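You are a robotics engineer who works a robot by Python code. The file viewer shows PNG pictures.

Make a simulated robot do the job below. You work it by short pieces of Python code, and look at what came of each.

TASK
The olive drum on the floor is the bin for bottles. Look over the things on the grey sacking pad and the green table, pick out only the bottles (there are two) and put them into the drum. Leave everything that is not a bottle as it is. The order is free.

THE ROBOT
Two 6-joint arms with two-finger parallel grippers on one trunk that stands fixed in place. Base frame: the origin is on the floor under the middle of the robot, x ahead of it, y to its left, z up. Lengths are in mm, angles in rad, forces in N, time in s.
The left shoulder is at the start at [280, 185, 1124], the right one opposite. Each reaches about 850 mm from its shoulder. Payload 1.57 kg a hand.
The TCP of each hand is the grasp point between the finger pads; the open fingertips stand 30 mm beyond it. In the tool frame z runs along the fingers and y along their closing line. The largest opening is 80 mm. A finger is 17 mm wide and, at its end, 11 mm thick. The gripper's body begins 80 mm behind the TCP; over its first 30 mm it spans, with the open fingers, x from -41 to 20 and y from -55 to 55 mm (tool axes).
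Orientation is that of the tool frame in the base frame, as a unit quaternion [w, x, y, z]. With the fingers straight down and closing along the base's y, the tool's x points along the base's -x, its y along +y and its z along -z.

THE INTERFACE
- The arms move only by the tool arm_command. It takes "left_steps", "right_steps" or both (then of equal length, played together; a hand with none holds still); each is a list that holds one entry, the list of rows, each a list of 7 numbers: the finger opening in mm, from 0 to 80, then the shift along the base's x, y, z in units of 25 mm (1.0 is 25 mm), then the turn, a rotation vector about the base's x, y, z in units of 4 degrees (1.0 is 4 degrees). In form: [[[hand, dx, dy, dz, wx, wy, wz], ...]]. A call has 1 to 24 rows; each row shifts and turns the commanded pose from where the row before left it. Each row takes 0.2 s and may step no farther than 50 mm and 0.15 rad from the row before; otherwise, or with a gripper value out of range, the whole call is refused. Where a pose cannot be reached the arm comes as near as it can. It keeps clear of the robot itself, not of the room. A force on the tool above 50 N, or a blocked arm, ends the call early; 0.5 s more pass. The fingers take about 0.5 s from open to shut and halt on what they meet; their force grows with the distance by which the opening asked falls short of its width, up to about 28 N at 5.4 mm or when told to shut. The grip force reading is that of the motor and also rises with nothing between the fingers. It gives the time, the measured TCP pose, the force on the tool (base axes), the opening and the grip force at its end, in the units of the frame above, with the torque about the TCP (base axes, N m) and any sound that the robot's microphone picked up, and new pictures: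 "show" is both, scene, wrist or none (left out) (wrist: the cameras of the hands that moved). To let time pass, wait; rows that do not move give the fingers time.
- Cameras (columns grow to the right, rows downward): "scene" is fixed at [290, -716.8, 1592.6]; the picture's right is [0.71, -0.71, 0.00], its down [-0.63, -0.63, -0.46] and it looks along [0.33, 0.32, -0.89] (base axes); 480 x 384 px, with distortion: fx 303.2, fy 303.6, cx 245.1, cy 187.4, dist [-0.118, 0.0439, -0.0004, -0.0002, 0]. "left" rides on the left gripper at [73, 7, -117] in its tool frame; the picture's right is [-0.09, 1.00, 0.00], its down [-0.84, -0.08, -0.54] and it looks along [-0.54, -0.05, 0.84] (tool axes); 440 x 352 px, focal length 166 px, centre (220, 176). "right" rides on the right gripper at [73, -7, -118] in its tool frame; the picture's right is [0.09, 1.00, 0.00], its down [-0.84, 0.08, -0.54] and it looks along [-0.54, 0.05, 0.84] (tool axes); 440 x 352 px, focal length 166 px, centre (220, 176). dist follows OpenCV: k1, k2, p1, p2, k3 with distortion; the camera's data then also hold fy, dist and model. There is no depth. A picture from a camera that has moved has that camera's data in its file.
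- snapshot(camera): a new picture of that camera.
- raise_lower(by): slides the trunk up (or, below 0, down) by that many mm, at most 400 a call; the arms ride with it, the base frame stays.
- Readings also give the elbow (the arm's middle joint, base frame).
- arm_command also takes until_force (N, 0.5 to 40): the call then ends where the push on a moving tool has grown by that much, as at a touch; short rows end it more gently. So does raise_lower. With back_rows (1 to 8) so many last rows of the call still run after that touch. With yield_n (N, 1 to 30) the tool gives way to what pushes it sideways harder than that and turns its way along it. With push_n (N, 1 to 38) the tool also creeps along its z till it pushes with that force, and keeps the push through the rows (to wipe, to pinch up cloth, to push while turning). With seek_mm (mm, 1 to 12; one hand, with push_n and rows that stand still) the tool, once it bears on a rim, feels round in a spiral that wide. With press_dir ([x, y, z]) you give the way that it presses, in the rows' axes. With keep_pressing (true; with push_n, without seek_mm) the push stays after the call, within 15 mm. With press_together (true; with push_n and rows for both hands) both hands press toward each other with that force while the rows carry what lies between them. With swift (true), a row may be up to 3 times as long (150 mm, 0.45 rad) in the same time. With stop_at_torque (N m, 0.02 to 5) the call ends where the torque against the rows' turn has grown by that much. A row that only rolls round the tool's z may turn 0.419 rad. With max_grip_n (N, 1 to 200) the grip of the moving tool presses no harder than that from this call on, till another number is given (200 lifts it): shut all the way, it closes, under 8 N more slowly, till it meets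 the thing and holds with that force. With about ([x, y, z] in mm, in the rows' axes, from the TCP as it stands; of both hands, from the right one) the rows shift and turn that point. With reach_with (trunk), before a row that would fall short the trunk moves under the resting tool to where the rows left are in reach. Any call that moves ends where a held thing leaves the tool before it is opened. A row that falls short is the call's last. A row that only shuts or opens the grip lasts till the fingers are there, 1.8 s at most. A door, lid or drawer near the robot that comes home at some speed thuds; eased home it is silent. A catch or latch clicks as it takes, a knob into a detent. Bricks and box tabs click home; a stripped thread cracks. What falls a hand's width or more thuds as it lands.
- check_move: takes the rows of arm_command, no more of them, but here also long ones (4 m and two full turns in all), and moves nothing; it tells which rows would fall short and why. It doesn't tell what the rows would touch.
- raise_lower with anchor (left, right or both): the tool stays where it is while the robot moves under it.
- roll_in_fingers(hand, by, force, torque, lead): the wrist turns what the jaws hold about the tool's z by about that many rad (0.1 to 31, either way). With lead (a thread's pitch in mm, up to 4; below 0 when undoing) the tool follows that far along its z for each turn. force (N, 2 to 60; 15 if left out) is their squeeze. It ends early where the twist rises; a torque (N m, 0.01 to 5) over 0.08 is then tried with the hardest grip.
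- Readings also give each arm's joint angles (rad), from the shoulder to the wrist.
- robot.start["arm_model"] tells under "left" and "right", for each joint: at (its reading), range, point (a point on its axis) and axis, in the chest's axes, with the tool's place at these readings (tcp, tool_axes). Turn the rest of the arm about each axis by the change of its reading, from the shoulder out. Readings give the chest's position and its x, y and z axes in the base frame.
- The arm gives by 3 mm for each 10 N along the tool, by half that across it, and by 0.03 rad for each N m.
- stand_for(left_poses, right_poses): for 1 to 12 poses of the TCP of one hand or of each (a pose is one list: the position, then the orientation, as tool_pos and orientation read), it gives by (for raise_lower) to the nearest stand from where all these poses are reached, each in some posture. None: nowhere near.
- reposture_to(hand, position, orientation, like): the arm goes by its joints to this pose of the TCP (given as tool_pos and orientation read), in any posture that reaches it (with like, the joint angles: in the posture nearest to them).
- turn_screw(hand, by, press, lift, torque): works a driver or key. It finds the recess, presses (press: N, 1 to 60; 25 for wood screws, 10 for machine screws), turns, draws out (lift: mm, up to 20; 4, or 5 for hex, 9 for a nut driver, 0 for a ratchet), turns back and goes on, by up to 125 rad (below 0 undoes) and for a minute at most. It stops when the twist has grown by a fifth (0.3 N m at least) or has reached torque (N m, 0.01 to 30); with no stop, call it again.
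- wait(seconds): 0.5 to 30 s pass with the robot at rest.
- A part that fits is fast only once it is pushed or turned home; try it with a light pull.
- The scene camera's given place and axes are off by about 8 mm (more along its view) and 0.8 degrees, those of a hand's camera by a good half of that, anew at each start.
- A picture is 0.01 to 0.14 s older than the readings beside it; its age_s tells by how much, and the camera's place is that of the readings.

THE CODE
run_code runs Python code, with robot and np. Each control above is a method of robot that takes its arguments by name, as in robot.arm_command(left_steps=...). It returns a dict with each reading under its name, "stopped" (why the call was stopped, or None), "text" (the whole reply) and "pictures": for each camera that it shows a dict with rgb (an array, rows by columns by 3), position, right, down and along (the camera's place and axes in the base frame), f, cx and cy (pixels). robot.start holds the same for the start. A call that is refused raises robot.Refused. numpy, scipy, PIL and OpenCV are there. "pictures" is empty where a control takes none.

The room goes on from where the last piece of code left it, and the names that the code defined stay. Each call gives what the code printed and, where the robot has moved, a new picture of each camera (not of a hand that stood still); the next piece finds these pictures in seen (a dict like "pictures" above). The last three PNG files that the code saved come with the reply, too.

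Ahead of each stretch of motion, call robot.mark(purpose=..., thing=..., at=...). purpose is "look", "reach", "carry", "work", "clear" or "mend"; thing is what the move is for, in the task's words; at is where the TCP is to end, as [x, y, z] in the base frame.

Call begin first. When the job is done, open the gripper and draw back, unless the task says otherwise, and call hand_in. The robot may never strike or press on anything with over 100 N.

Request:
begin()

```text
The code runs in /workdir/runs/start0.
t: 0.0
left_tool_pos: [476.9, -67.8, 1026.3]
left_orientation: [0.0, 0.0, 1.0, -0.001]
left_wrist_force: [-0.8, 0.3, 0.7]
left_wrist_torque: [-0.01, 0.01, 0.04]
left_gripper_width: 79.8
left_gripper_force: 0.1
left_joint angles: [-0.909, 0.183, 0.0, 2.204, 0.002, 0.752, 0.908]
left_elbow: [340.4, 109.0, 1441.0]
right_tool_pos: [359.7, -491.8, 1054.1]
right_orientation: [0.0, 0.0, 1.0, 0.0]
right_wrist_force: [-0.6, 0.2, 0.7]
right_wrist_torque: [0.04, 0.01, -0.02]
right_gripper_width: 79.9
right_gripper_force: 0.0
right_joint angles: [1.316, 0.119, 0.0, 2.173, 0.0, 0.85, -1.314]
right_elbow: [298.4, -258.5, 1445.9]
trunk travel left (down, up): [-719.0, 271.0]
chest position: [280.5, -0.4, 1123.4]
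chest axes: [[1.0, -0.0002, -0.0001], [0.0002, 1.0, 0.0001], [0.0001, -0.0001, 1.0]]
at 0 s; pictures: scene, right, left
```

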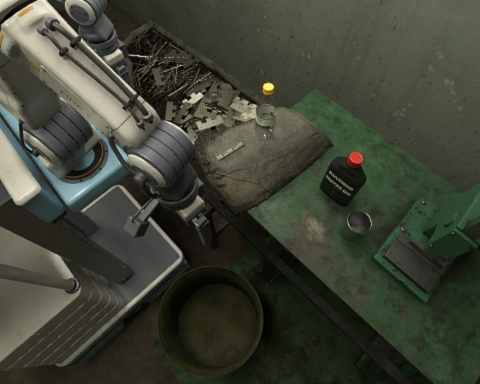

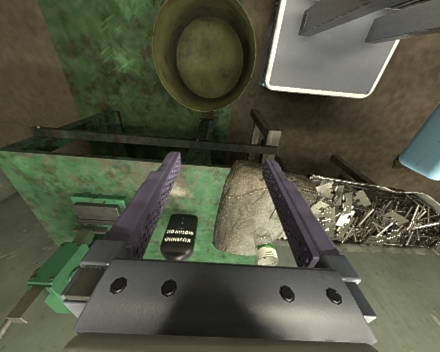

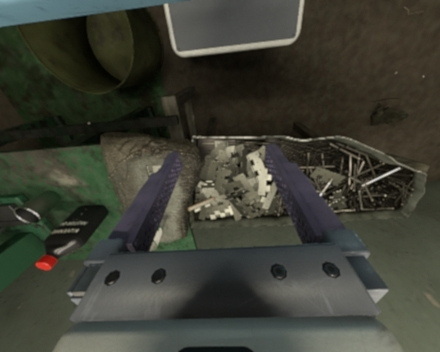

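```python
from PIL import Image
import cv2, json
S=robot.start
print(S.keys())
for k,p in S['pictures'].items():
    print(k,{a:b for a,b in p.items() if a!='rgb'})
print(S['arm_model'])
def up(rgb,name,s=3,box=None):
    im=Image.fromarray(np.asarray(rgb).astype('uint8'))
    if box: im=im.crop(box)
    im=im.resize((im.width*s,im.height*s),Image.BICUBIC); im.save(name)
up(S['pictures']['scene']['rgb'],'s.png')
up(S['pictures']['right']['rgb'],'r.png')
up(S['pictures']['left']['rgb'],'l.png')
```

```text
dict_keys(['stopped', 'text', 't', 'left_tool_pos', 'left_orientation', 'left_wrist_force', 'left_wrist_torque', 'left_gripper_width', 'left_gripper_force', 'left_joint angles', 'left_elbow', 'right_tool_pos', 'right_orientation', 'right_wrist_force', 'right_wrist_torque', 'right_gripper_width', 'right_gripper_force', 'right_joint angles', 'right_elbow', 'trunk travel left (down, up)', 'chest position', 'chest axes', 'pictures', 'arm_model'])
scene {'position': array([ 290. , -716.8, 1592.6]), 'right': array([ 0.7062, -0.708 ,  0.    ]), 'down': array([-0.6289, -0.6273, -0.4593]), 'along': array([ 0.3252,  0.3244, -0.8883]), 'f': 303.2, 'cx': 245.1, 'cy': 187.4, 'fy': 303.6, 'dist': array([-0.118 ,  0.0439, -0.0004, -0.0002,  0.    ]), 'model': 'radial', 'age_s': 0.029}
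right {'position': array([ 286.7, -498.6, 1172.6]), 'right': array([-9.380e-02,  9.956e-01,  2.000e-04]), 'down': array([0.8369, 0.0787, 0.5417]), 'along': array([ 0.5393,  0.051 , -0.8406]), 'f': 166.0, 'cx': 220.0, 'cy': 176.0, 'age_s': 0.02}
left {'position': array([ 403.9,  -59.9, 1142.6]), 'right': array([ 0.0914,  0.9958, -0.0023]), 'down': array([ 0.8366, -0.0755,  0.5427]), 'along': array([ 0.5403, -0.0515, -0.8399]), 'f': 166.0, 'cx': 220.0, 'cy': 176.0, 'age_s': 0.024}
{'left': {'at': [-0.90862, 0.18326, 0.0, 2.20505, 0.00157, 0.75189, 0.90705], 'range': [[-1.95477, 1.95477], [-0.31416, 2.70526], [0.0, 0.0], [0.03491, 2.56563], [-2.86234, 2.86234], [-2.00713, 2.00713], [-3.00197, 3.00197]], 'point': [[-0.1, 185.1, -99.9], [-0.1, 185.1, 0.1], [11.0, 170.9, 97.0], [58.2, 110.4, 316.7], [113.3, 39.6, 273.0], [196.6, -67.3, 128.5], [196.7, -67.4, 58.5]], 'axis': [[-0.0001, 0.0001, 1.0], [0.7887, 0.6148, 0.0], [0.0, 0.0, 0.0], [0.7887, 0.6148, 0.0], [-0.4206, 0.5396, 0.7293], [0.788, 0.6157, -0.0011], [-0.0001, 0.0019, 1.0]], 'slides': [False, False, False, False, False, False, False], 'tcp': [196.7, -67.7, -96.5], 'tool_axes': [[-1.0, 0.0005, -0.0001], [0.0005, 1.0, -0.0019], [0.0001, -0.0019, -1.0]]}, 'right': {'at': [1.31545, 0.11903, 0.0, 2.17328, -0.00017, 0.8491, -1.31511], 'range': [[-1.95477, 1.95477], [-0.31416, 2.70526], [0.0, 0.0], [0.03491, 2.56563], [-2.86234, 2.86234], [-2.00713, 2.00713], [-3.00197, 3.00197]], 'point': [[-0.1, -184.9, -99.9], [-0.1, -184.9, 0.1], [2.9, -196.3, 98.0], [18.7, -256.8, 322.2], [42.3, -347.2, 287.2], [79.9, -491.1, 156.4], [79.9, -491.2, 86.4]], 'axis': [[0.0001, -0.0001, -1.0], [0.9676, 0.2526, 0.0], [0.0, 0.0, 0.0], [0.9676, 0.2526, 0.0], [0.1897, -0.7264, -0.6605], [0.9676, 0.2527, -0.0001], [0.0, -0.0001, -1.0]], 'slides':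 [False, False, False, False, False, False, False], 'tcp': [79.8, -491.2, -68.6], 'tool_axes': [[-1.0, 0.0003, 0.0], [0.0003, 1.0, -0.0001], [0.0, -0.0001, -1.0]]}}
at 0 s; pictures: s.png, r.png, l.png
```

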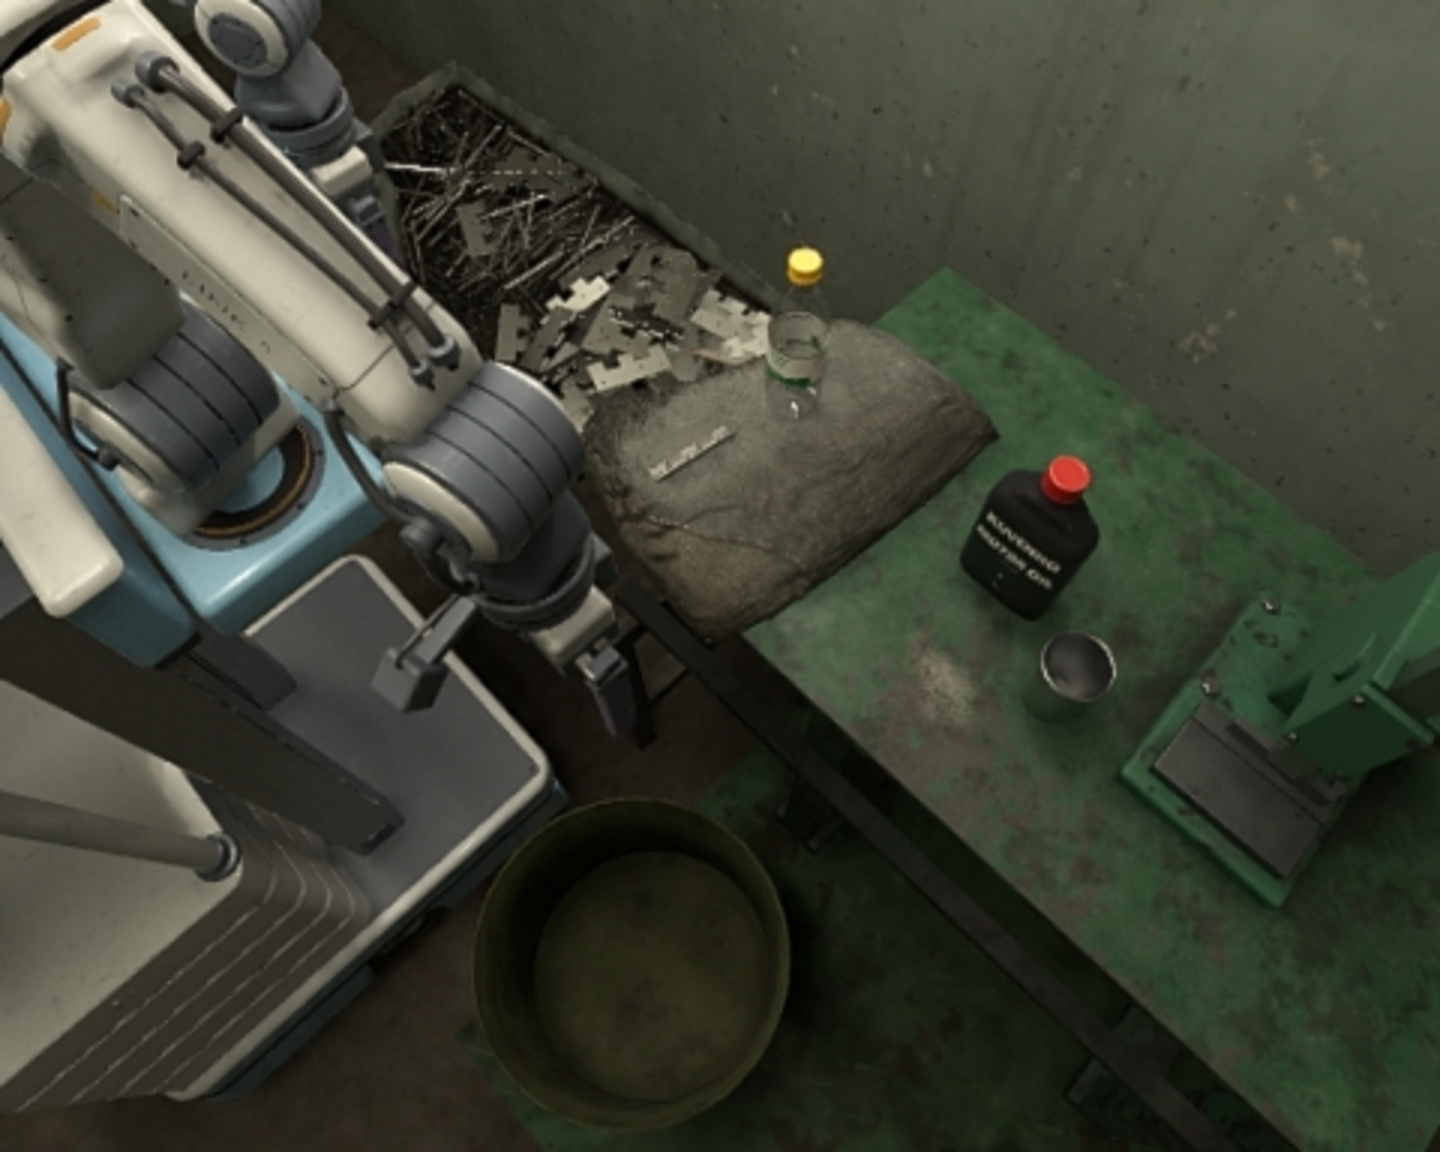

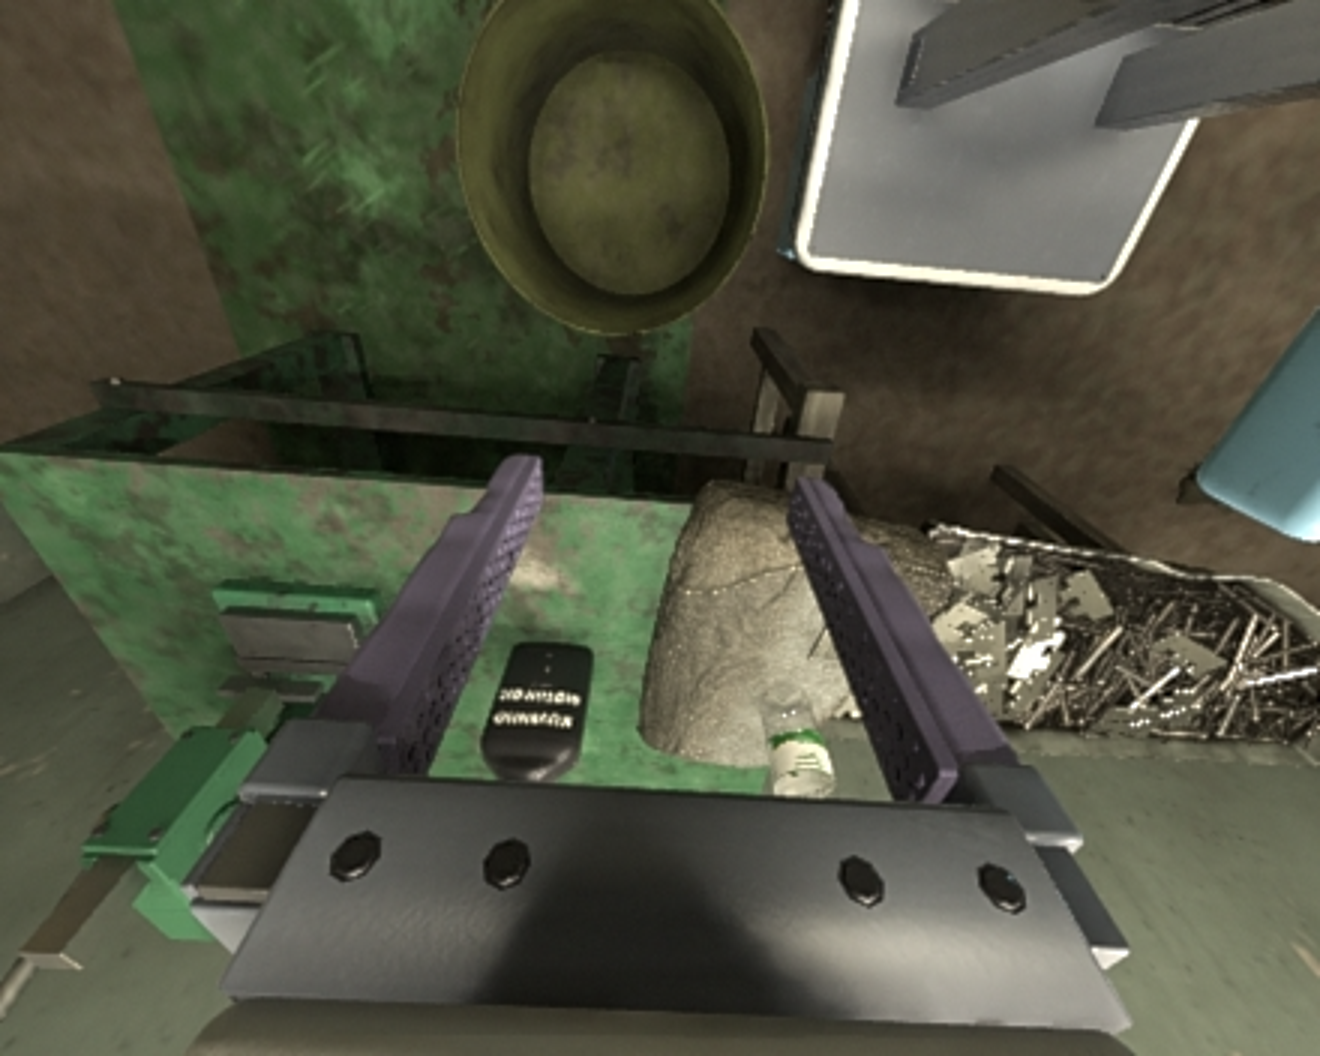

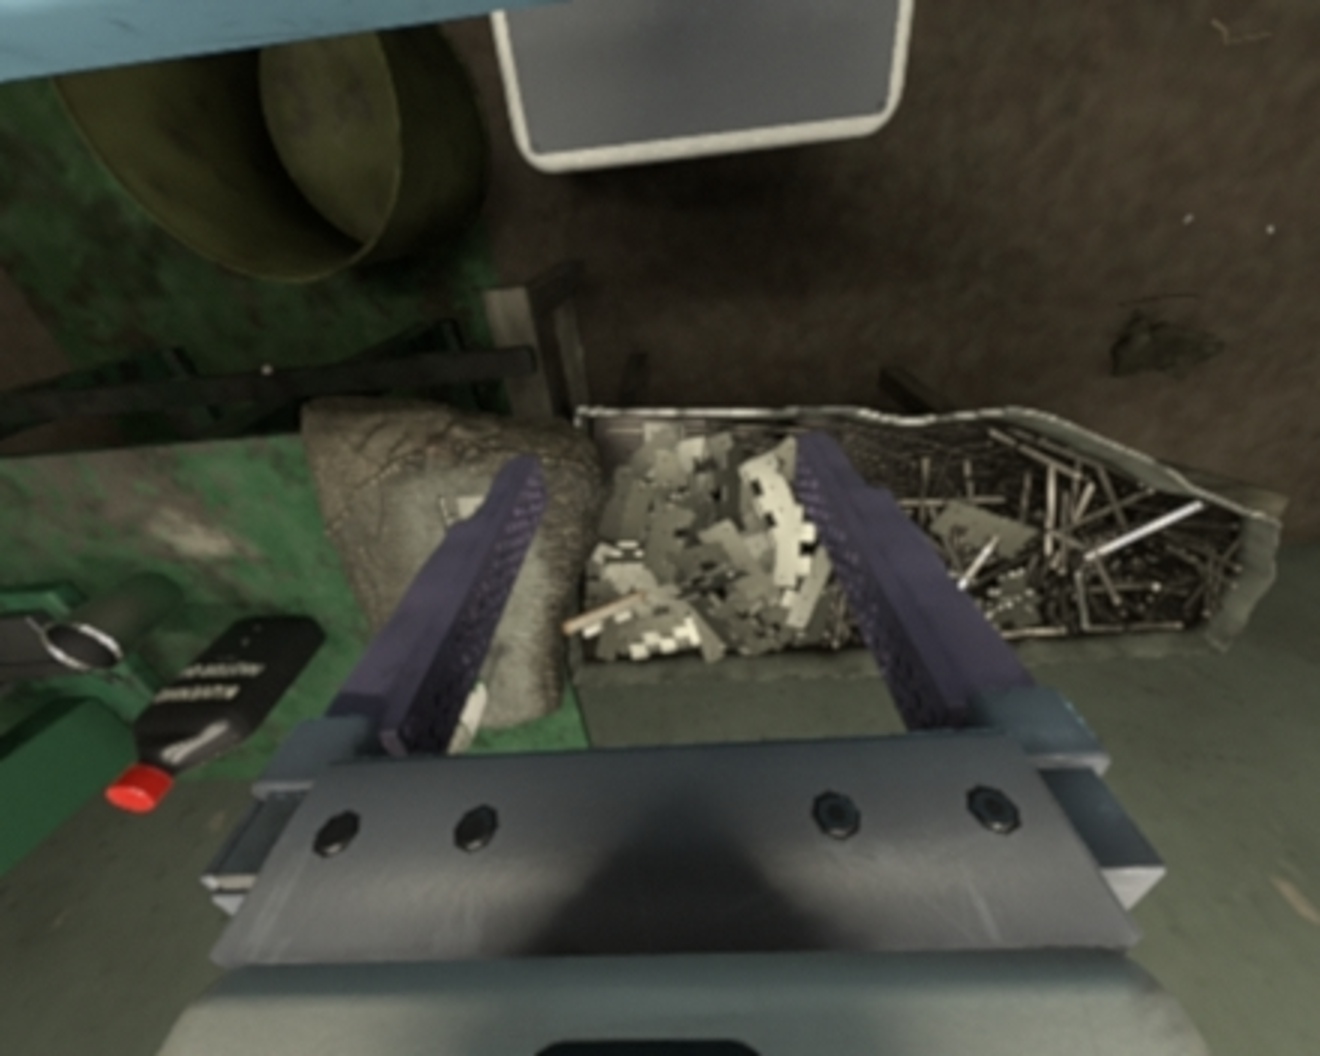

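```python
P0=S['pictures']
def ray(p,u,v):
    if 'dist' in p and p['dist'] is not None:
        K=np.array([[p['f'],0,p['cx']],[0,p.get('fy',p['f']),p['cy']],[0,0,1.]])
        x,y=cv2.undistortPoints(np.array([[[u,v]]],float),K,np.array(p['dist'],float))[0,0]
    else:
        x=(u-p['cx'])/p['f']; y=(v-p['cy'])/p['f']
    d=np.array(p['along'])+x*np.array(p['right'])+y*np.array(p['down'])
    return np.array(p['position'],float),d/np.linalg.norm(d)
def proj(p,X):
    X=np.atleast_2d(np.array(X,float))-p['position']
    c=np.stack([X@p['right'],X@p['down'],X@p['along']],1)
    x=c[:,0]/c[:,2];y=c[:,1]/c[:,2]
    if 'dist' in p and p['dist'] is not None:
        k1,k2,p1,p2,k3=p['dist'];r2=x*x+y*y;g=1+k1*r2+k2*r2**2+k3*r2**3
        x,y=x*g+2*p1*x*y+p2*(r2+2*x*x),y*g+p1*(r2+2*y*y)+2*p2*x*y
    return np.stack([p['cx']+p['f']*x,p['cy']+p.get('fy',p['f'])*y],1)
def tri(*obs):
    A=np.zeros((3,3));b=np.zeros(3);R=[]
    for p,u,v in obs:
        o,d=ray(p,u,v);M=np.eye(3)-np.outer(d,d);A+=M;b+=M@o;R.append((o,M))
    X=np.linalg.solve(A,b)
    return X.round(1),[round(np.linalg.norm(M@(X-o)),1) for o,M in R]
def atz(p,u,v,z):
    o,d=ray(p,u,v);return (o+d*(z-o[2])/d[2]).round(1)
def avg(cam,n=8):
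    ps=[robot.snapshot(camera=cam)['pictures'][cam] for i in range(n)]
    p=dict(ps[-1]);p['rgb']=np.mean([q['rgb'].astype(float) for q in ps],0);return p
A0={c:avg(c) for c in ['scene','left','right']}
def gam(rgb,g=0.7): return np.clip(255*(np.asarray(rgb,float)/255)**g,0,255)
up(gam(A0['scene']['rgb']),'s.png',6,(200,60,400,260))
up(gam(A0['right']['rgb']),'r.png',8,(145,190,305,290))
up(gam(A0['left']['rgb']),'l.png',7,(0,150,200,290))
```

```text
at 0 s; pictures: s.png, r.png, l.png
```

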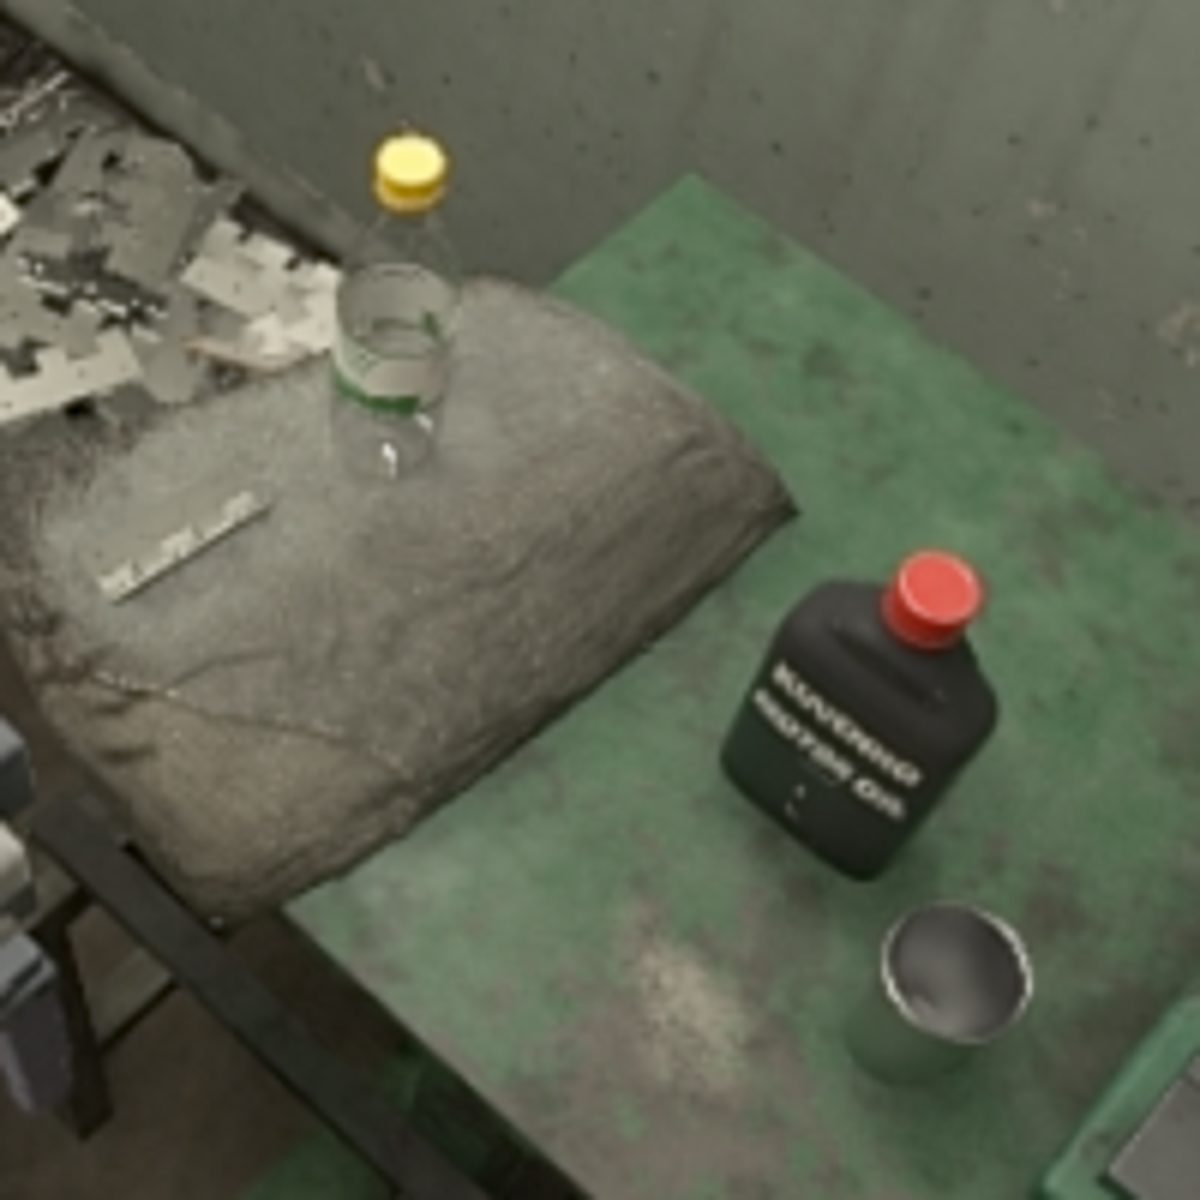

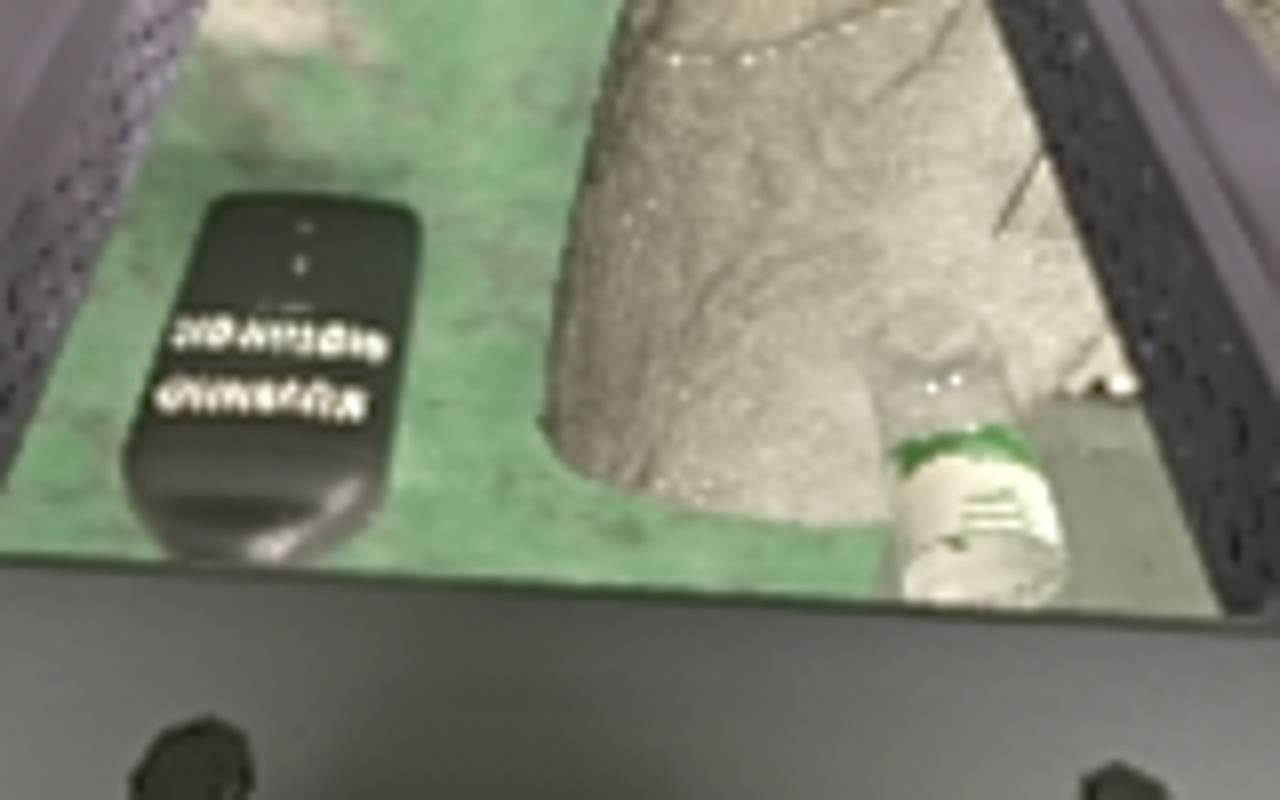

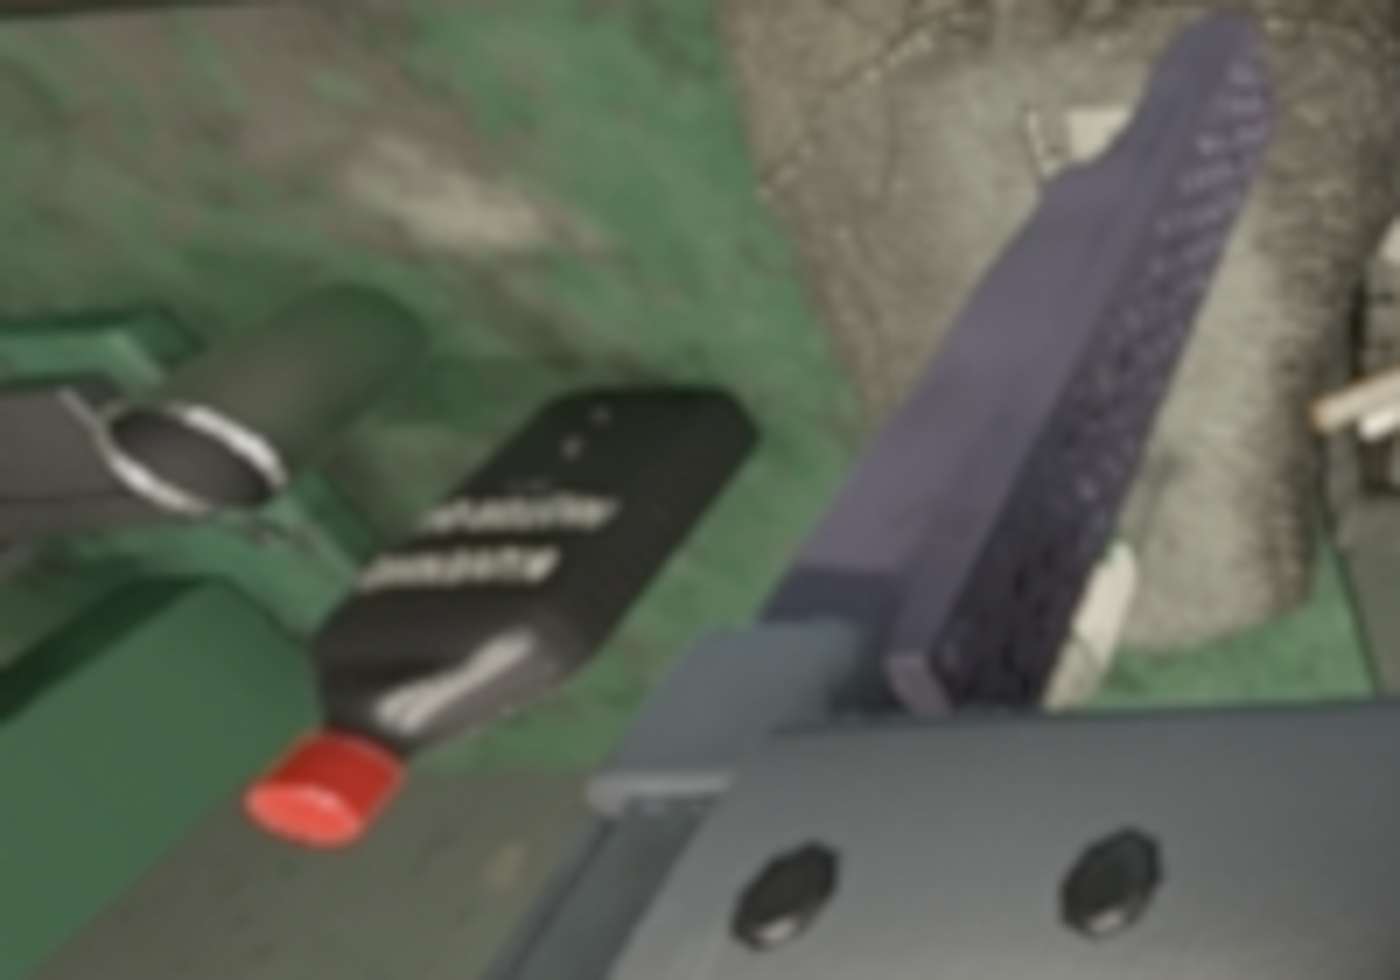

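```python
sc,L,R=A0['scene'],A0['left'],A0['right']
def s6(x,y): return (sc,200+x/6-.5,60+y/6-.5)
def r8(x,y): return (R,145+x/8-.5,190+y/8-.5)
def l7(x,y): return (L,x/7-.5,150+y/7-.5)
def f3(p,x,y): return (p,x/3-.5,y/3-.5)
print('red cap top',tri(s6(938,588),l7(305,815)))
print('oil dot',tri(s6(801,792),r8(299,264),l7(571,446)))
print('oil dot2',tri(s6(793,808),r8(305,226),l7(599,414)))
print('oil M',tri(s6(760,700),r8(385,345),l7(610,510)))
print('oil K',tri(s6(778,675),r8(365,405),l7(550,565)))
print('cup rim',tri(s6(957,970),l7(193,458)))
print('stain',tri(s6(690,1015),f3(R,535,573),l7(455,205)))
print('pad corner',tri(s6(798,512),r8(540,425)))
print('label top centre',tri(s6(395,310),r8(982,572)))
print('label bottom front',tri(s6(360,400),r8(960,432)))
print('base',tri(s6(380,445),r8(930,335)))
print('hinge end',tri(s6(270,508),r8(998,236)), tri(s6(115,603),l7(1030,110)))
print('press corner',tri(f3(sc,1120,772),f3(R,375,595),l7(125,320)))
for z in (700,720,740,760):
    print(z,'table corner',atz(*s6(693,173),z),atz(*f3(sc,745,635),z),atz(*f3(sc,1300,1150),z),atz(*f3(R,690,503),z),atz(*f3(R,0,453),z))
# drum
rimS=[(474,960),(500,875),(560,820),(640,798),(720,820),(775,885),(790,955),(765,1045),(700,1112),(620,1130),(540,1095),(490,1035)]
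rimR=[(459,130),(470,50),(480,220),(540,305),(620,333),(700,300),(752,220),(768,140),(750,50)]
rimL=[(55,85),(130,195),(220,262),(300,281),(365,255),(398,180),(395,100),(380,35)]
botS=[(536,970),(570,890),(650,852),(730,880),(772,970),(740,1060),(660,1100),(570,1060)]
botR=[(530,170),(560,85),(630,52),(700,90),(730,175),(700,260),(630,295),(560,255)]
def circ(pts):
    pts=np.array(pts)[:,:2];A=np.c_[2*pts,np.ones(len(pts))];s=np.linalg.lstsq(A,(pts**2).sum(1),rcond=None)[0]
    r=np.sqrt(s[2]+s[0]**2+s[1]**2);return s[:2].round(),round(r),round(np.std(np.linalg.norm(pts-s[:2],axis=1)),1)
for z in (350,400,425,450,475,500,550):
    print(z,[circ([atz(*f3(p,*q),z) for q in pts]) for p,pts in ((sc,rimS),(R,rimR),(L,rimL))])
for z in (0,25,50,100):
    print(z,[circ([atz(*f3(p,*q),z) for q in pts]) for p,pts in ((sc,botS),(R,botR))])
```

```text
red cap top (array([ 835.4, -612.9,  883.1]), [np.float64(2.0), np.float64(2.0)])
oil dot (array([ 804.1, -605.7,  714. ]), [np.float64(4.5), np.float64(9.2), np.float64(7.8)])
oil dot2 (array([ 804.6, -606.8,  690.5]), [np.float64(4.0), np.float64(7.8), np.float64(8.3)])
oil M (array([ 810.2, -559.4,  753.9]), [np.float64(6.3), np.float64(10.3), np.float64(6.8)])
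oil K (array([ 807.7, -563.3,  788.6]), [np.float64(6.2), np.float64(10.2), np.float64(6.5)])
cup rim (array([ 753.2, -733. ,  754.4]), [np.float64(3.6), np.float64(3.6)])
stain (array([ 684.7, -633.8,  662. ]), [np.float64(9.7), np.float64(14.1), np.float64(7.9)])
pad corner (array([ 989.9, -477.5,  669.9]), [np.float64(7.6), np.float64(7.6)])
label top centre (array([ 788.6, -303.5,  870.3]), [np.float64(5.1), np.float64(5.1)])
label bottom front (array([ 758.8, -309.7,  827.9]), [np.float64(4.8), np.float64(4.8)])
base (array([ 789.2, -300.4,  753.3]), [np.float64(5.6), np.float64(5.6)])
hinge end (array([ 706.4, -292.9,  766.6]), [np.float64(6.2), np.float64(6.2)]) (array([ 605.7, -277.7,  751.8]), [np.float64(2.3), np.float64(2.3)])
press corner (array([ 730.7, -831.3,  677.6]), [np.float64(4.9), np.float64(8.6), np.float64(9.4)])
700 table corner [1139.3 -272.   700. ] [ 562.6 -457.2  700. ] [  556.2 -1148.6   700. ] [ 552.7 -442.2  700. ] [  560.5 -1155.    700. ]
720 table corner [1120.3 -282.   720. ] [ 556.5 -463.   720. ] [  550.2 -1138.9   720. ] [ 541.5 -444.6  720. ] [  548.9 -1127.3   720. ]
740 table corner [1101.3 -292.   740. ] [ 550.4 -468.8  740. ] [  544.3 -1129.3   740. ] [ 530.2 -447.   740. ] [  537.3 -1099.5   740. ]
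760 table corner [1082.2 -301.9  760. ] [ 544.3 -474.6  760. ] [  538.3 -1119.6   760. ] [ 519.  -449.3  760. ] [  525.7 -1071.7   760. ]
350 [(array([ 253., -565.]), 203, np.float64(2.0)), (array([ 248., -566.]), 204, np.float64(3.1)), (array([ 239., -576.]), 205, np.float64(1.7))]
400 [(array([ 254., -571.]), 195, np.float64(1.9)), (array([ 251., -562.]), 192, np.float64(3.0)), (array([ 250., -543.]), 192, np.float64(1.6))]
425 [(array([ 255., -574.]), 191, np.float64(1.9)), (array([ 252., -560.]), 185, np.float64(2.9)), (array([ 255., -527.]), 185, np.float64(1.6))]
450 [(array([ 256., -577.]), 186, np.float64(1.9)), (array([ 253., -558.]), 179, np.float64(2.8)), (array([ 260., -511.]), 179, np.float64(1.5))]
475 [(array([ 256., -580.]), 182, np.float64(1.8)), (array([ 254., -556.]), 173, np.float64(2.7)), (array([ 265., -494.]), 172, np.float64(1.4))]
500 [(array([ 257., -583.]), 178, np.float64(1.8)), (array([ 255., -554.]), 167, np.float64(2.6)), (array([ 270., -478.]), 166, np.float64(1.4))]
550 [(array([ 259., -589.]), 170, np.float64(1.7)), (array([ 258., -550.]), 154, np.float64(2.4)), (array([ 281., -445.]), 153, np.float64(1.3))]
0 [(array([ 249., -567.]), 192, np.float64(2.0)), (array([ 256., -562.]), 191, np.float64(1.3))]
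25 [(array([ 250., -569.]), 189, np.float64(2.0)), (array([ 256., -561.]), 187, np.float64(1.3))]
50 [(array([ 250., -572.]), 186, np.float64(1.9)), (array([ 257., -559.]), 183, np.float64(1.3))]
100 [(array([ 252., -576.]), 180, np.float64(1.9)), (array([ 258., -557.]), 175, np.float64(1.2))]
at 0 s; pictures: none, as the robot has not moved
```

```python
from scipy.spatial.transform import Rotation as Rot, Slerp
from scipy.interpolate import CubicSpline, PchipInterpolator
print('rail end',tri(f3(R,830,450),f3(L,533,360)))
print('rail bolt',tri(f3(R,592,421),f3(L,267,370)))
print('post',tri(f3(R,808,392),f3(L,486,291)))
print('tray corner',tri(f3(R,932,528),f3(L,578,410)))
print('press head',tri(f3(R,95,850),f3(sc,1375,685)),tri(f3(R,262,735),f3(sc,1283,735)), tri(f3(R,150,855),f3(sc,1375,685)))
print('base corner',tri(f3(R,803,262),f3(L,535,165),f3(sc,550,770)))
for z in (940,950,960,970,980): print(z,atz(*s6(411,160),z))
def ori(az,t):
    a=np.radians(az);t=np.radians(t)
    e=np.array([np.cos(a),np.sin(a),0]);z=np.sin(t)*e-np.cos(t)*np.array([0,0,1.]);y=np.array([-np.sin(a),np.cos(a),0])
    return Rot.from_matrix(np.stack([np.cross(y,z),y,z],1))
def q_of(r): x,y,z,w=r.as_quat(); return [float(w),float(x),float(y),float(z)]
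def r_of(q): return Rot.from_quat([q[1],q[2],q[3],q[0]])
def pose(p,r): return [float(v) for v in p]+q_of(r)
def rows_from(Ps,Rs,Gs):
    rows=[]
    for i in range(1,len(Ps)):
        d=(Ps[i]-Ps[i-1])/25; w=np.degrees((Rs[i]*Rs[i-1].inv()).as_rotvec())/4
        rows.append([float(Gs[i])]+[float(v) for v in d]+[float(v) for v in w])
    return rows
def ease(n,ramp=0.3):
    t=(np.arange(n)+.5)/n; v=np.minimum(1,np.minimum(t,1-t)/ramp); v=np.sin(v*np.pi/2)
    return np.r_[0,np.cumsum(v)/v.sum()]
def bez(C,m=400):
    from math import comb
    C=np.array(C,float);k=len(C)-1;t=np.linspace(0,1,m)[:,None]
    return sum(comb(k,i)*t**i*(1-t)**(k-i)*C[i] for i in range(k+1))
def rounded(W,rad):
    W=[np.array(w,float) for w in W];out=[W[0][None]]
    for i in range(1,len(W)-1):
        a=W[i-1]-W[i];b=W[i+1]-W[i];r=rad[i-1]
        out.append(bez([W[i]+a/np.linalg.norm(a)*r,W[i],W[i]+b/np.linalg.norm(b)*r],50))
    out.append(W[-1][None]);return np.vstack(out)
def plan(curve,r0,r1,g0,g1,n,rspan=(0,1),gspan=(0,1),ramp=0.3):
    curve=np.array(curve,float)
    s=np.r_[0,np.cumsum(np.linalg.norm(np.diff(curve,axis=0),axis=1))];s/=s[-1]
    u=np.clip(ease(n,ramp),0,1);Ps=np.stack([np.interp(u,s,curve[:,k]) for k in range(3)],1)
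    ur=np.clip((u-rspan[0])/(rspan[1]-rspan[0]),0,1)
    Rs=Slerp([0,1],Rot.concatenate([r0,r1]))(ur)
    Gs=g0+(g1-g0)*np.clip((u-gspan[0])/(gspan[1]-gspan[0]),0,1)
    rows=rows_from(Ps,Rs,Gs);a=np.array(rows)
    print('max step mm',round(np.linalg.norm(a[:,1:4],axis=1).max()*25,1),'rad',round(np.radians(np.linalg.norm(a[:,4:],axis=1).max()*4),3))
    return rows,Ps
cur=S
def here(): return np.array(cur['right_tool_pos'],float), r_of(cur['right_orientation'])
Ro=ori(-37.6,42); zo=Ro.as_matrix()[:,2]
capO=np.array([835,-613,872.])
pre=capO-95*zo; print(pre)
print(robot.stand_for(right_poses=[pose(capO,Ro),pose(pre,Ro)])['text'])
print(robot.stand_for(right_poses=[pose([180,-620,205],ori(-100,42)),pose([320,-620,205],ori(-85,42)),pose([788,-303,950],ori(-13,42))])['text'])
p,r=here()
rows,Ps=plan(bez([p,pre-110*zo,pre]),r,Ro,80,80,15,rspan=(0,0.9))
print(robot.check_move(right_steps=[rows])['text'])
```

```text
rail end (array([ 548. , -233.2,  517.9]), [np.float64(2.6), np.float64(2.6)])
rail bolt (array([ 533.8, -568.8,  515.8]), [np.float64(6.2), np.float64(6.2)])
post (array([ 472.7, -277.3,  496.1]), [np.float64(5.8), np.float64(5.8)])
tray corner (array([ 562.2, -156.1,  685. ]), [np.float64(5.2), np.float64(5.2)])
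press head (array([ 770.9, -908.1,  977.7]), [np.float64(9.7), np.float64(9.7)]) (array([ 802.7, -898.3,  831.5]), [np.float64(12.9), np.float64(12.9)]) (array([ 801.9, -906.1,  957.3]), [np.float64(5.6), np.float64(5.6)])
base corner (array([ 336.9, -251.3,  197. ]), [np.float64(5.8), np.float64(5.9), np.float64(5.2)])
940 [ 816.8 -287.6  940. ]
950 [ 808.7 -294.2  950. ]
960 [ 800.6 -300.8  960. ]
970 [ 792.6 -307.3  970. ]
980 [ 784.5 -313.9  980. ]
[ 784.6362013  -574.21465367  942.59875842]
by: 0.0
by: -400.0
max step mm 38.8 rad 0.092
right hand would fall short: row 12 (row 12: the arm can't take that pose from this posture; short by 20.0 mm and 0.052 rad; another posture of the arm reaches the last pose; with reach_with the robot looks for a place from which the rows are in reach)
at 0 s; pictures: scene
```

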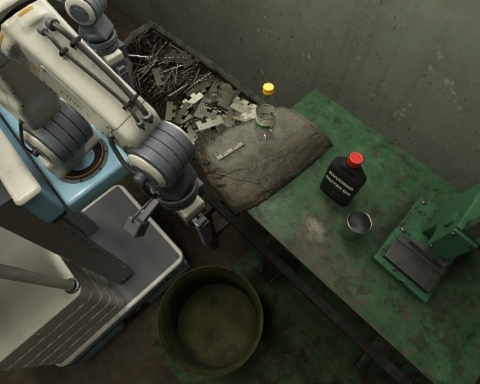

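```python
from scipy.optimize import least_squares
M=S['arm_model']['right'];q0=np.array(M['at']);lim=np.array(M['range'])
def fk(q,cz=1123.4):
    Rm=np.eye(3);t=np.zeros(3);pts=[]
    for i in range(7):
        pt=np.array(M['point'][i]);ax=np.array(M['axis'][i]);pts.append(Rm@pt+t)
        if np.linalg.norm(ax)>0.5:
            Ri=Rot.from_rotvec(ax/np.linalg.norm(ax)*(q[i]-q0[i])).as_matrix()
            t=t+Rm@(pt-Ri@pt);Rm=Rm@Ri
    c=np.array([280.5,-0.4,cz])
    return Rm@np.array(M['tcp'])+t+c,Rm@np.array(M['tool_axes']).T,np.array(pts)+c
idx=[0,1,3,4,5,6]
def ik(p,r,cz=1123.4,qi=None):
    if qi is None:
        qi=q0.copy();qi[0]=-np.arctan2(p[1]+185,p[0]-280);qi[6]=0;qi[1]=1;qi[3]=1.5
    def f(x):
        q=np.zeros(7);q[idx]=x;P,Rm,_=fk(q,cz)
        return np.r_[P-p,200*(Rot.from_matrix(Rm)*r.inv()).as_rotvec(),0.3*(x-qi[idx])]
    s=least_squares(f,np.clip(qi[idx],lim[idx,0]+1e-3,lim[idx,1]-1e-3),bounds=(lim[idx,0],lim[idx,1]))
    q=np.zeros(7);q[idx]=s.x;return q,round(np.linalg.norm(s.fun[:6]),1)
def az(p): return np.degrees(np.arctan2(p[1]+185.3,p[0]-280.4))
np.set_printoptions(precision=2,suppress=True,linewidth=150)
for name,p,czs in (('oil',capO,(1123,950,850,800)),('clear',np.array([790,-303,962.]),(1123,950,850,800)),('drum',np.array([250,-620,210.]),(900,850,800,750)),('above',np.array([300,-600,650.]),(1123,850,800)),('above2',np.array([450,-600,930.]),(1123,850,800))):
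    for cz in czs:
        for t in (15,25,30,35,45):
            q,e=ik(p,ori(az(p),t),cz)
            if e<2: print(name,cz,t,q)
```

```text
oil 1123 25 [ 0.66  1.32  0.    0.7   0.    0.69 -0.  ]
oil 1123 30 [ 0.66  1.25  0.    0.89  0.    0.48 -0.  ]
oil 1123 35 [ 0.66  1.21  0.    1.03  0.    0.3  -0.  ]
oil 1123 45 [ 0.66  1.17  0.    1.22 -0.   -0.03  0.  ]
oil 950 25 [ 0.66  1.13  0.    0.5   0.    1.07 -0.  ]
oil 950 30 [ 0.66  1.    0.    0.79  0.    0.82 -0.  ]
oil 950 35 [ 0.66  0.93  0.    0.98  0.    0.63 -0.  ]
oil 950 45 [ 0.66  0.85  0.    1.23  0.    0.28 -0.  ]
oil 850 30 [ 0.66  1.11  0.    0.23  0.    1.27 -0.  ]
oil 850 35 [ 0.66  0.9   0.    0.69  0.    0.94 -0.  ]
oil 850 45 [ 0.66  0.75  0.    1.06  0.    0.54 -0.  ]
oil 800 35 [ 0.66  1.04  0.    0.23  0.    1.25 -0.  ]
oil 800 45 [ 0.66  0.74  0.    0.91  0.    0.71 -0.  ]
clear 1123 15 [ 0.23  0.67  0.    1.68  0.    0.53 -0.  ]
clear 1123 25 [ 0.23  0.61  0.    1.85  0.    0.24 -0.  ]
clear 1123 30 [ 0.23  0.6   0.    1.93  0.    0.09 -0.  ]
clear 1123 35 [ 0.23  0.59  0.    2.01 -0.   -0.06  0.  ]
clear 1123 45 [ 0.23  0.6   0.    2.13 -0.   -0.37  0.  ]
clear 950 15 [ 0.23  0.45  0.    1.41  0.    1.01 -0.  ]
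clear 950 25 [ 0.23  0.35  0.    1.62  0.    0.73 -0.  ]
clear 950 30 [ 0.23  0.31  0.    1.72  0.    0.59 -0.  ]
clear 950 35 [ 0.23  0.27  0.    1.81  0.    0.45 -0.  ]
clear 950 45 [ 0.23  0.22  0.    1.97  0.    0.16 -0.  ]
clear 850 15 [ 0.23  0.45  0.    1.07  0.    1.36 -0.  ]
clear 850 25 [ 0.23  0.31  0.    1.33  0.    1.06 -0.  ]
clear 850 30 [ 0.23  0.25  0.    1.45  0.    0.92 -0.  ]
clear 850 35 [ 0.23  0.2   0.    1.55  0.    0.78 -0.  ]
clear 850 45 [ 0.23  0.12  0.    1.75  0.    0.49 -0.  ]
clear 800 15 [ 0.23  0.52  0.    0.79  0.    1.58 -0.  ]
clear 800 25 [ 0.23  0.34  0.    1.12  0.    1.25 -0.  ]
clear 800 30 [ 0.23  0.27  0.    1.26  0.    1.09 -0.  ]
clear 800 35 [ 0.23  0.21  0.    1.38  0.    0.95 -0.  ]
clear 800 45 [ 0.23  0.11  0.    1.59  0.    0.66 -0.  ]
drum 900 15 [ 1.64  2.13  0.    0.73 -0.    0.03  0.  ]
drum 900 25 [ 1.64  2.13  0.    0.86  0.   -0.28 -0.  ]
drum 900 30 [ 1.64  2.15  0.    0.88 -0.   -0.41 -0.  ]
drum 900 35 [ 1.64  2.18  0.    0.88 -0.   -0.53 -0.  ]
drum 900 45 [ 1.64  2.28  0.    0.8  -0.   -0.73 -0.  ]
drum 850 15 [ 1.64  1.9   0.    1.09  0.   -0.11 -0.  ]
drum 850 25 [ 1.64  1.92  0.    1.19  0.   -0.41 -0.  ]
drum 850 30 [ 1.64  1.95  0.    1.21 -0.   -0.54 -0.  ]
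drum 850 35 [ 1.64  1.98  0.    1.22 -0.   -0.67 -0.  ]
drum 850 45 [ 1.64  2.07  0.    1.18 -0.   -0.89 -0.  ]
drum 800 15 [ 1.64  1.72  0.    1.34  0.   -0.18 -0.  ]
drum 800 25 [ 1.64  1.75  0.    1.43  0.   -0.48 -0.  ]
drum 800 30 [ 1.64  1.78  0.    1.46 -0.   -0.61 -0.  ]
drum 800 35 [ 1.64  1.81  0.    1.47 -0.   -0.75 -0.  ]
drum 800 45 [ 1.64  1.9   0.    1.45 -0.   -0.99 -0.  ]
drum 750 15 [ 1.64  1.56  0.    1.53  0.   -0.22 -0.  ]
drum 750 25 [ 1.64  1.59  0.    1.63  0.   -0.51 -0.  ]
drum 750 30 [ 1.64  1.62  0.    1.65 -0.   -0.66 -0.  ]
drum 750 35 [ 1.64  1.65  0.    1.67 -0.   -0.79 -0.  ]
drum 750 45 [ 1.64  1.74  0.    1.66 -0.   -1.05 -0.  ]
above 1123 15 [ 1.52  1.35  0.    1.81  0.   -0.29 -0.  ]
above 1123 25 [ 1.52  1.39  0.    1.91  0.   -0.59 -0.  ]
above 1123 30 [ 1.52  1.42  0.    1.94 -0.   -0.74 -0.  ]
above 1123 35 [ 1.52  1.46  0.    1.96 -0.   -0.88 -0.  ]
above 1123 45 [ 1.52  1.55  0.    1.96 -0.   -1.16 -0.  ]
above 850 15 [ 1.52  0.54  0.    2.16 -0.    0.19  0.  ]
above 850 25 [ 1.52  0.52  0.    2.3   0.   -0.11 -0.  ]
above 850 30 [ 1.52  0.52  0.    2.36  0.   -0.27 -0.  ]
above 850 35 [ 1.52  0.54  0.    2.42 -0.   -0.43 -0.  ]
above 850 45 [ 1.52  0.61  0.    2.52 -0.   -0.77 -0.  ]
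above 800 15 [ 1.52  0.41  0.    2.13 -0.    0.34 -0.  ]
above 800 25 [ 1.52  0.37  0.    2.28 -0.    0.06  0.  ]
above 800 30 [ 1.52  0.36  0.    2.35  0.   -0.09 -0.  ]
above 800 35 [ 1.52  0.36  0.    2.42 -0.   -0.25 -0.  ]
above 800 45 [ 1.52  0.41  0.    2.53 -0.   -0.58 -0.  ]
above2 1123 15 [ 1.18  0.58  0.    2.02 -0.    0.28 -0.  ]
above2 1123 25 [ 1.18  0.55  0.    2.17 -0.   -0.01 -0.  ]
above2 1123 30 [ 1.18  0.55  0.    2.24 -0.   -0.17 -0.  ]
above2 1123 35 [ 1.18  0.55  0.    2.3  -0.   -0.33 -0.  ]
above2 1123 45 [ 1.18  0.6   0.    2.41 -0.   -0.66 -0.  ]
above2 850 15 [ 1.18  0.19  0.    1.57 -0.    1.12 -0.  ]
above2 850 25 [ 1.18  0.08  0.    1.75 -0.    0.87 -0.  ]
above2 850 30 [ 1.18  0.03  0.    1.84  0.    0.75 -0.  ]
above2 850 35 [ 1.18 -0.01  0.    1.92  0.    0.62 -0.  ]
above2 850 45 [ 1.18 -0.08  0.    2.09  0.    0.35 -0.  ]
above2 800 15 [ 1.18  0.19  0.    1.39 -0.    1.3  -0.  ]
above2 800 25 [ 1.18  0.07  0.    1.59 -0.    1.04 -0.  ]
above2 800 30 [ 1.18  0.02  0.    1.68  0.    0.92 -0.  ]
above2 800 35 [ 1.18 -0.03  0.    1.77  0.    0.79 -0.  ]
above2 800 45 [ 1.18 -0.11  0.    1.95  0.    0.52 -0.  ]
at 0 s; pictures: none, as the robot has not moved
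```

```python
def plan2(curve,r0,t0,t1,g0,g1,n,roll0=0,roll1=0,rspan=(0,1),gspan=(0,1),ramp=0.3):
    curve=np.array(curve,float)
    s=np.r_[0,np.cumsum(np.linalg.norm(np.diff(curve,axis=0),axis=1))];s/=s[-1]
    u=np.clip(ease(n,ramp),0,1);Ps=np.stack([np.interp(u,s,curve[:,k]) for k in range(3)],1)
    ur=np.clip((u-rspan[0])/(rspan[1]-rspan[0]),0,1)
    Rs=[ori(az(P),t0+(t1-t0)*k)*Rot.from_euler('z',roll0+(roll1-roll0)*k,degrees=True) for P,k in zip(Ps,ur)]
    Rs[0]=r0
    Gs=g0+(g1-g0)*np.clip((u-gspan[0])/(gspan[1]-gspan[0]),0,1)
    rows=rows_from(Ps,Rs,Gs);a=np.array(rows)
    print('max step mm',round(np.linalg.norm(a[:,1:4],axis=1).max()*25,1),'rad',round(np.radians(np.linalg.norm(a[:,4:],axis=1).max()*4),3))
    return rows,Ps
def rep(c):
    print({k:c[k] for k in c if k in('stopped','t','chest position','left_tool_pos') or k.startswith('right_')})
    extra=[l for l in c['text'].split('\n') if not l.startswith(('left_','right_','t:','chest','trunk'))]
    print(extra)
Ro=ori(az(capO),35);zo=Ro.as_matrix()[:,2]
pre=capO-85*zo;print(pre)
p,r=here()
rows,Ps=plan2(bez([p,pre-120*zo,pre]),r,0,35,80,80,14,roll0=az(p),rspan=(0,0.92))
ck=robot.check_move(right_steps=[rows]);print(ck['text'])
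if 'fall short' not in ck['text']:
    robot.mark(purpose='reach',thing='black motor oil bottle',at=[float(v) for v in capO-8*zo])
    cur=robot.arm_command(right_steps=[rows]);rep(cur)
```

```text
[ 796.39 -583.23  941.63]
max step mm 43.1 rad 0.12
every row is in reach
{'stopped': None, 't': 3.2, 'left_tool_pos': [477.0, -67.9, 1026.2], 'right_tool_pos': [797.1, -581.8, 940.3], 'right_orientation': [0.285, 0.308, 0.903, -0.096], 'right_wrist_force': [0.8, 0.7, -1.0], 'right_wrist_torque': [0.03, 0.01, 0.01], 'right_gripper_width': 79.9, 'right_gripper_force': 0.1, 'right_joint angles': [0.654, 0.918, 0.0, 1.389, -0.007, 0.22, 0.01], 'right_elbow': [501.4, -357.0, 1294.9], 'chest position': [280.5, -0.4, 1123.4]}
["right joints allow a turn about the tool's z of: [2.967, -2.967]"]
at 3 s; pictures: scene, right
```

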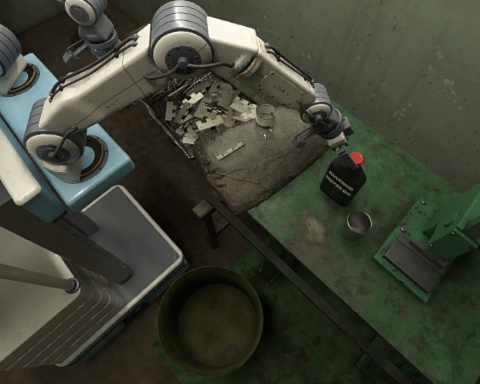

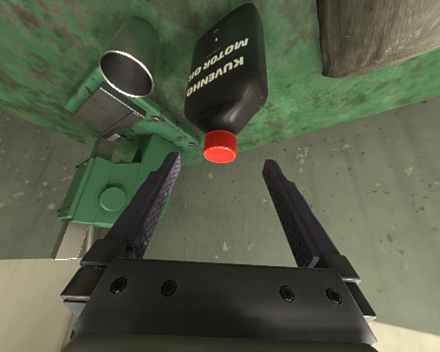

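```python
R1=avg('right');sc1=avg('scene')
print({a:b for a,b in R1.items() if a!='rgb'})
up(gam(R1['rgb']),'r.png',8,(155,60,295,190))
up(gam(sc1['rgb']),'s.png',10,(280,100,390,220))
print(robot.snapshot(camera='right')['text'])
```

```text
{'position': array([ 692.5, -510.9,  995.5]), 'right': array([ 0.55,  0.83, -0.05]), 'down': array([ 0.34, -0.17,  0.92]), 'along': array([ 0.76, -0.53, -0.38]), 'f': 166.0, 'cx': 220.0, 'cy': 176.0, 'age_s': 0.047}
taken
at 3 s; pictures: r.png, s.png
```

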